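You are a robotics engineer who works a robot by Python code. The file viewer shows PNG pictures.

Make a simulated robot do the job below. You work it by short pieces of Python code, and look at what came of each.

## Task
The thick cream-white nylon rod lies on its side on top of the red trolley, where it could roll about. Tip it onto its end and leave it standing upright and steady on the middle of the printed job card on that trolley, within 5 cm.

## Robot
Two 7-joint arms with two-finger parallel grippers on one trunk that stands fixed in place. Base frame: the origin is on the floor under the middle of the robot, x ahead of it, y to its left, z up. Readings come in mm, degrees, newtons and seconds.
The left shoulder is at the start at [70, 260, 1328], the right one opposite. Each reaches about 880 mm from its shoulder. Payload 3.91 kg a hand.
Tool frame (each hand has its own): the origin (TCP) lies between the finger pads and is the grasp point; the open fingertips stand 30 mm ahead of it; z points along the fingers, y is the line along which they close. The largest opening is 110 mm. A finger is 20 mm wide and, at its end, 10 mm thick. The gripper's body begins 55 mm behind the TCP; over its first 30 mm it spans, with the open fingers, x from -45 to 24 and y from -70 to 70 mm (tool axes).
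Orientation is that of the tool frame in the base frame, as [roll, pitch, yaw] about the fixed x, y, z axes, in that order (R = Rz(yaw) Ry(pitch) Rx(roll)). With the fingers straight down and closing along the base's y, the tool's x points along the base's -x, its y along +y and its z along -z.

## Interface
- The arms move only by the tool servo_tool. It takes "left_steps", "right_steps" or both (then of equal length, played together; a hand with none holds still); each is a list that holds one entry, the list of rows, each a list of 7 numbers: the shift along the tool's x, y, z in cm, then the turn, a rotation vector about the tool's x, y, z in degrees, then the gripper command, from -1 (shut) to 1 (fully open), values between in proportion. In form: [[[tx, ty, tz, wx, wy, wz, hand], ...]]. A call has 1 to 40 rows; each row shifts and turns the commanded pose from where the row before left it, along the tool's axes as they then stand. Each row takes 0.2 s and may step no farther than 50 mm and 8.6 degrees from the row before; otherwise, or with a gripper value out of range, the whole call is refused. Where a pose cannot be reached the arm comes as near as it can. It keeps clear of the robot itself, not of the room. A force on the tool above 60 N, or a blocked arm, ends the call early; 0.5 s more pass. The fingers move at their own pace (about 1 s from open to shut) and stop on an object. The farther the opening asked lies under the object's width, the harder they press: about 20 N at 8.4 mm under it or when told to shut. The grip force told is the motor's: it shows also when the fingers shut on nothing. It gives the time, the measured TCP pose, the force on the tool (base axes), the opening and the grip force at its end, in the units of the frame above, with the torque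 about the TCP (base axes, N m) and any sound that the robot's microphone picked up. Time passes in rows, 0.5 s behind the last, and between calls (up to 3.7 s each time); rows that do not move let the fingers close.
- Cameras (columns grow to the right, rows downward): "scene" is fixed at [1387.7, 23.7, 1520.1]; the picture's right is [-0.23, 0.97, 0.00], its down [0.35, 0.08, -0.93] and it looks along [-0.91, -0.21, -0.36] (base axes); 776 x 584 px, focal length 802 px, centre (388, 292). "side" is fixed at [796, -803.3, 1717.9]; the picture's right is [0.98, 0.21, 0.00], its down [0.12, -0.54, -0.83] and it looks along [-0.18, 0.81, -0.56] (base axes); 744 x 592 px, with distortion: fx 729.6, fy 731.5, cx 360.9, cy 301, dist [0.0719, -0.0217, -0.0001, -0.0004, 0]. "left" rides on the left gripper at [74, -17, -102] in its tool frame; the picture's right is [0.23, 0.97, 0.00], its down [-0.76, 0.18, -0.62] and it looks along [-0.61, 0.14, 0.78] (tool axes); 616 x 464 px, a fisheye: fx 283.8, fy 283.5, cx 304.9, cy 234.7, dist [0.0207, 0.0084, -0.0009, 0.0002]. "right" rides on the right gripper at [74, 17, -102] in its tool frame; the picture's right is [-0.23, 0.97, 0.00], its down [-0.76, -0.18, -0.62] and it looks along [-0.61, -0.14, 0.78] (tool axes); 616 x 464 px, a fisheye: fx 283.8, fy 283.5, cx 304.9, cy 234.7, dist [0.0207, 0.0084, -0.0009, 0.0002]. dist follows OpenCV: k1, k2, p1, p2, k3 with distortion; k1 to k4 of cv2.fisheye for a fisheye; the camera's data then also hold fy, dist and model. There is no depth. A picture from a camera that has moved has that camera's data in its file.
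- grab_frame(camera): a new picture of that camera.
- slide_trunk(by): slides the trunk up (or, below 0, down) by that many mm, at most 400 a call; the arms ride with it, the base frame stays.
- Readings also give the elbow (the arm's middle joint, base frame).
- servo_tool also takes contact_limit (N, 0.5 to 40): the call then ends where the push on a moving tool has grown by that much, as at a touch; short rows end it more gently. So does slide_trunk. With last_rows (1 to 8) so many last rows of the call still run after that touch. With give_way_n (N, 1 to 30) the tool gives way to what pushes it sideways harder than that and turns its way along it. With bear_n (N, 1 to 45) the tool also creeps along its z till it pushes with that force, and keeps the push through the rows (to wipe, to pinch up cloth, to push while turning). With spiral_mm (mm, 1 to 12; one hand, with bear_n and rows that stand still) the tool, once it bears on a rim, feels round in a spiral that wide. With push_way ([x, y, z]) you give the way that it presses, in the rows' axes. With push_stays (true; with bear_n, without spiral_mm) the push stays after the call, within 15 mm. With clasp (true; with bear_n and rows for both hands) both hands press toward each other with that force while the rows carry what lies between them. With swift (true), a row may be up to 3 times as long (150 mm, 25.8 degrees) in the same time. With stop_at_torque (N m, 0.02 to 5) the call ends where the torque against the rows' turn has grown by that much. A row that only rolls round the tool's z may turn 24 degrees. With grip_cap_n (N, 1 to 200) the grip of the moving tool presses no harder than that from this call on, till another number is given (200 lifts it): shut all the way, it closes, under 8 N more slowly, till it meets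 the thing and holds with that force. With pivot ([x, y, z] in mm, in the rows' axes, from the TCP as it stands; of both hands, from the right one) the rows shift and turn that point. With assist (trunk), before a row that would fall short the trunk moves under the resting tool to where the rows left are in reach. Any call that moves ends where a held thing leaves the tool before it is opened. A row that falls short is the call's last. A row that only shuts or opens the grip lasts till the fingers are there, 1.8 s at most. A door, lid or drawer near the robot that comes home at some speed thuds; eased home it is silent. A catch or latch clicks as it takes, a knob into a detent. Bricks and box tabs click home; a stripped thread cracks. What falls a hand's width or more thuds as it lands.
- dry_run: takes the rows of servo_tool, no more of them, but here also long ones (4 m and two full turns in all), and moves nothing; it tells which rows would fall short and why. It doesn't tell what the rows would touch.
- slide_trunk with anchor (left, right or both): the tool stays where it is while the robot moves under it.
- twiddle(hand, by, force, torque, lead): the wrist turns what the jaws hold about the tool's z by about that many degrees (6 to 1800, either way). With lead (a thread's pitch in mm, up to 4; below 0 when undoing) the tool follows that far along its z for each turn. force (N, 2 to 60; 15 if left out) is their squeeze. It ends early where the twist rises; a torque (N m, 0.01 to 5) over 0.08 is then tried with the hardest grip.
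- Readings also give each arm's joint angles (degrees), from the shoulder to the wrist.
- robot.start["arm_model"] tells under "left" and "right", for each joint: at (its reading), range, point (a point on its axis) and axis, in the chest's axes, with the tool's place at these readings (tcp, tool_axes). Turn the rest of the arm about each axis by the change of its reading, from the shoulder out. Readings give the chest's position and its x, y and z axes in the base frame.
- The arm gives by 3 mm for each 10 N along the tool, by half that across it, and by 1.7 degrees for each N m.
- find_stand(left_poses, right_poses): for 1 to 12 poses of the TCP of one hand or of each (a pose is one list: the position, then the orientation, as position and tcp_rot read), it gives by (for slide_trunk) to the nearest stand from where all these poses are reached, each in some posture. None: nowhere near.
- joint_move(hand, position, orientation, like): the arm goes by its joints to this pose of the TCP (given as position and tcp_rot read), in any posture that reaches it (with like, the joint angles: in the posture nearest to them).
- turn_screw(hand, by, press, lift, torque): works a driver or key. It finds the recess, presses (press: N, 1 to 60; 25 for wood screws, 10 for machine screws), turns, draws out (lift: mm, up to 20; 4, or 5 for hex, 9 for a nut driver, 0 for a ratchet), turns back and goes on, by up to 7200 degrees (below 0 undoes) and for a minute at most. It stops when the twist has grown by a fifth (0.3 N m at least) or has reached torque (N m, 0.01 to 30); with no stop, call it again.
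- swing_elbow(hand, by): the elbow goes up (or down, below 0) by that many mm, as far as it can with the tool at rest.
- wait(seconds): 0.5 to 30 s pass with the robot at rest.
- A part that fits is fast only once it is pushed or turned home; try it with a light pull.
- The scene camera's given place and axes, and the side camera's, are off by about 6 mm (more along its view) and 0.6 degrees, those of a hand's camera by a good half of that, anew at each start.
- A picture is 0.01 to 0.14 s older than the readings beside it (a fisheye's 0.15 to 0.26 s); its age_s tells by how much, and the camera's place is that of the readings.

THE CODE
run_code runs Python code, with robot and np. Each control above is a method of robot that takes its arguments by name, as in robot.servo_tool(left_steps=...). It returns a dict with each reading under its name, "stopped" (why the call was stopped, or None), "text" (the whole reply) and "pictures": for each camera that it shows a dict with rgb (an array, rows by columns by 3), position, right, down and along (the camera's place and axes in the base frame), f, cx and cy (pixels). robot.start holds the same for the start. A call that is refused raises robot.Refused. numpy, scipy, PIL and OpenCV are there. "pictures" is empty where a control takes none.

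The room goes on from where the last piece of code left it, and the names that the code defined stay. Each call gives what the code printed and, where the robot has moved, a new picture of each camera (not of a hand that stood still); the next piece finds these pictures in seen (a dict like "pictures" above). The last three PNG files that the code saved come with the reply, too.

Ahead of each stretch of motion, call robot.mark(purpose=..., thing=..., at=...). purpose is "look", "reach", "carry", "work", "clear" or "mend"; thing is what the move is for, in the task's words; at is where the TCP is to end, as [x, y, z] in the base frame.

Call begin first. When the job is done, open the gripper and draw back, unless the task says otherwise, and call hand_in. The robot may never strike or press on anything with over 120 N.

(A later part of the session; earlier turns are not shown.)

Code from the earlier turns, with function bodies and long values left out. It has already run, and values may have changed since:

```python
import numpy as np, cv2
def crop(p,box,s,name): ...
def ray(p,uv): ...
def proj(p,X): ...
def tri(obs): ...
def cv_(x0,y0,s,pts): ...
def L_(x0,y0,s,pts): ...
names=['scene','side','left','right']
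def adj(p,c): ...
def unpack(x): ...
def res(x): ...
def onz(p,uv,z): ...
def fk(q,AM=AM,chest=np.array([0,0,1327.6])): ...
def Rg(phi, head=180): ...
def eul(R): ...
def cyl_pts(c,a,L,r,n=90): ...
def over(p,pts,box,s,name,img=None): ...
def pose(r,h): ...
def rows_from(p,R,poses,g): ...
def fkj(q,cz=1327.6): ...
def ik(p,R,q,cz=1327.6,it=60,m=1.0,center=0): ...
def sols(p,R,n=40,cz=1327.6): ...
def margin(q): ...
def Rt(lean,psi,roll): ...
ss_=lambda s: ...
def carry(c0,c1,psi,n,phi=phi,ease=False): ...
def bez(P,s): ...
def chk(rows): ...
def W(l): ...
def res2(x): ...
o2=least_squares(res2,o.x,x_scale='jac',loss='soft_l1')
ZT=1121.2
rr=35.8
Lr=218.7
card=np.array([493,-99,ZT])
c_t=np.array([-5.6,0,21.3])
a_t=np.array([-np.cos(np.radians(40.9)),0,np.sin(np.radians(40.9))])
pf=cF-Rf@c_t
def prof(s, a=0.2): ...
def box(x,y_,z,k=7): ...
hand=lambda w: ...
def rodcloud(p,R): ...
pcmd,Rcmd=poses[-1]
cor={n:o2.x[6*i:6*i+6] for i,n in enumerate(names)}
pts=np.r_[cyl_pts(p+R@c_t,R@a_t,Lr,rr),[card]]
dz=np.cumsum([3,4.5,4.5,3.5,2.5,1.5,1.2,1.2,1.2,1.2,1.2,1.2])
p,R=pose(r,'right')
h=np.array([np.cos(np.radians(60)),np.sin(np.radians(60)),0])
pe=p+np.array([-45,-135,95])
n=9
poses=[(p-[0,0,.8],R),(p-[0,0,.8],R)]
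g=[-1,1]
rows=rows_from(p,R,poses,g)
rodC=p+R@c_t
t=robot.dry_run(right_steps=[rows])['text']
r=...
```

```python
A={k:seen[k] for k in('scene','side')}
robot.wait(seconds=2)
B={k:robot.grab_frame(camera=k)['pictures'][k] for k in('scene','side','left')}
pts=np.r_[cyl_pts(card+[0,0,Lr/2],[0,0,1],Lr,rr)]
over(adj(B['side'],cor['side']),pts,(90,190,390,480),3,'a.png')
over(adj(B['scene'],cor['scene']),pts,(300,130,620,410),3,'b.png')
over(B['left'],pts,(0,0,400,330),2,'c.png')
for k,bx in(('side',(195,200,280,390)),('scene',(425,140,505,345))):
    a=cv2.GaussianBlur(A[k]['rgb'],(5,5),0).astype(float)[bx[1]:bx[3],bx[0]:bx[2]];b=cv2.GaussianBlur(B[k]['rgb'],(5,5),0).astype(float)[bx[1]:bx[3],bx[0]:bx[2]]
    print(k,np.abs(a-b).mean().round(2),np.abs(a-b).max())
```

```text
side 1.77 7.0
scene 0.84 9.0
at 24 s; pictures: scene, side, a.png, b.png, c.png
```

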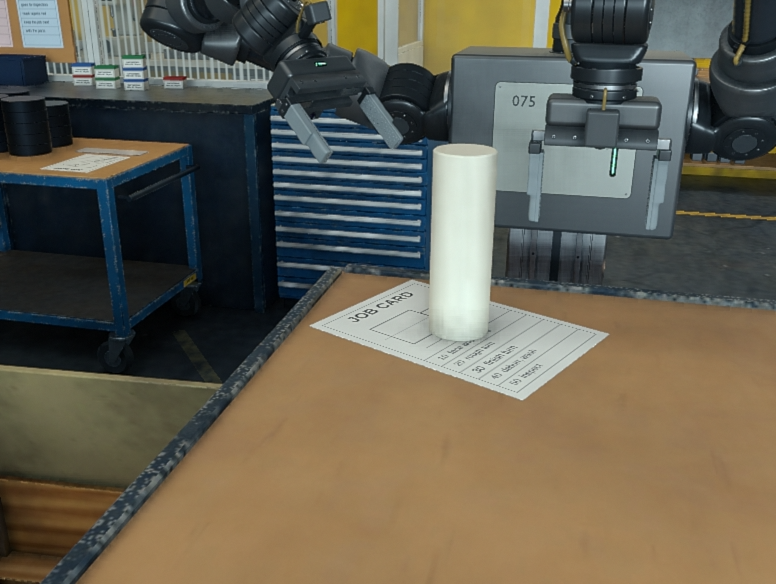

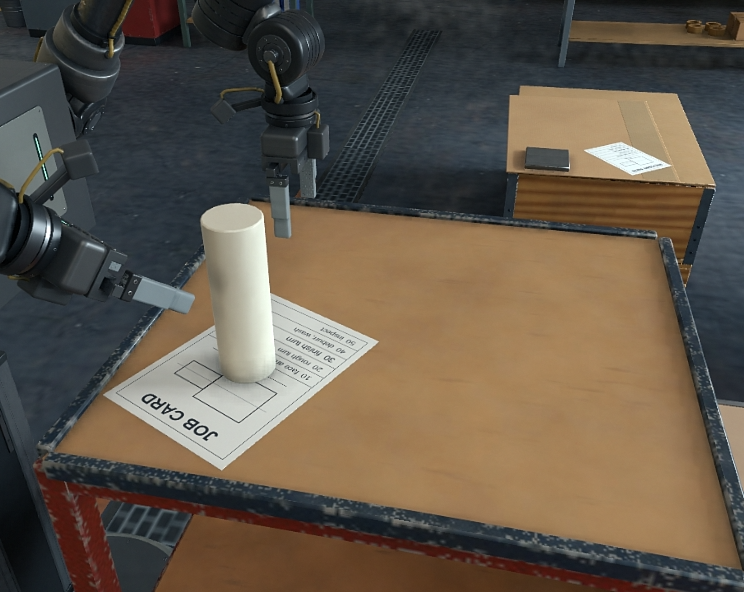

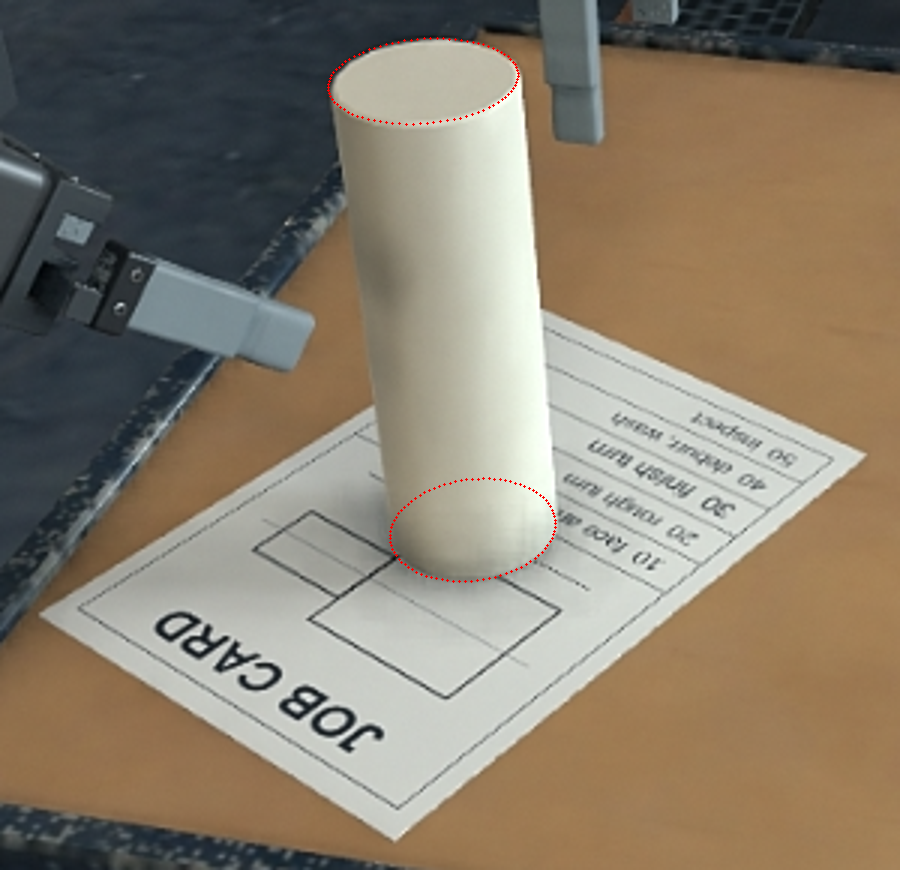

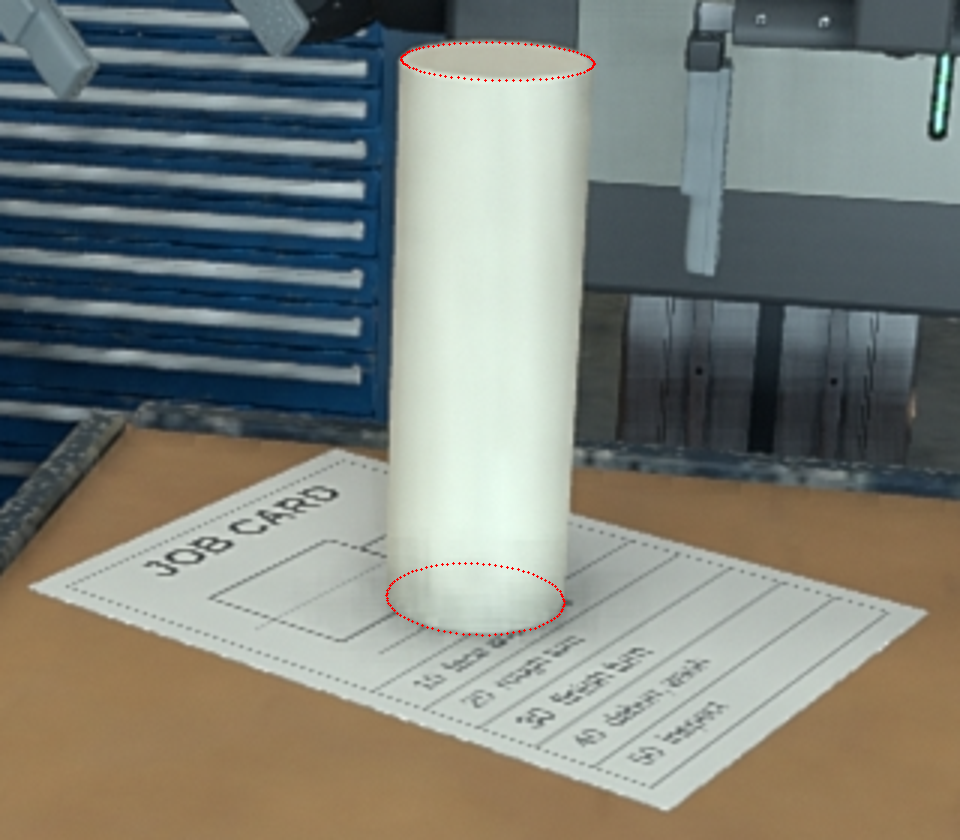

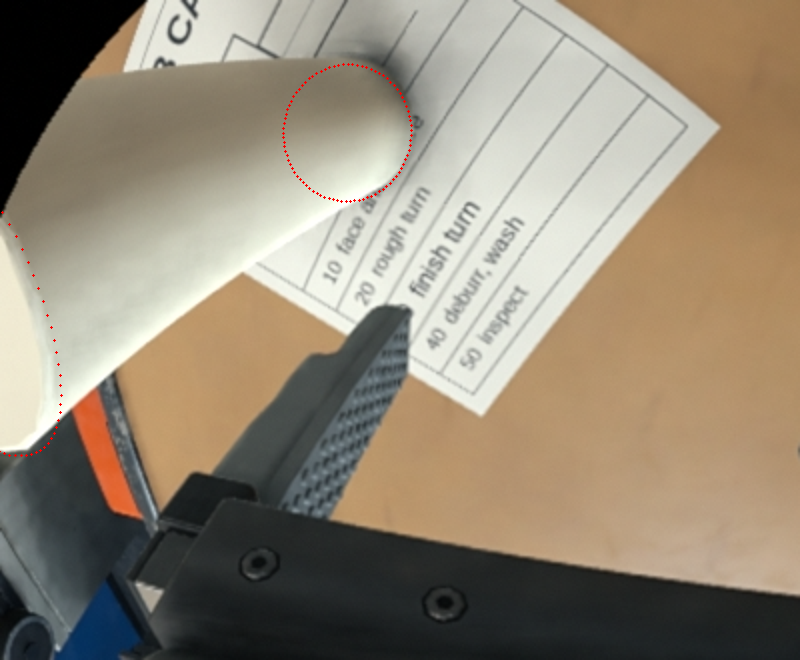

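Request:
hand_in()

```text
Handed in.
```

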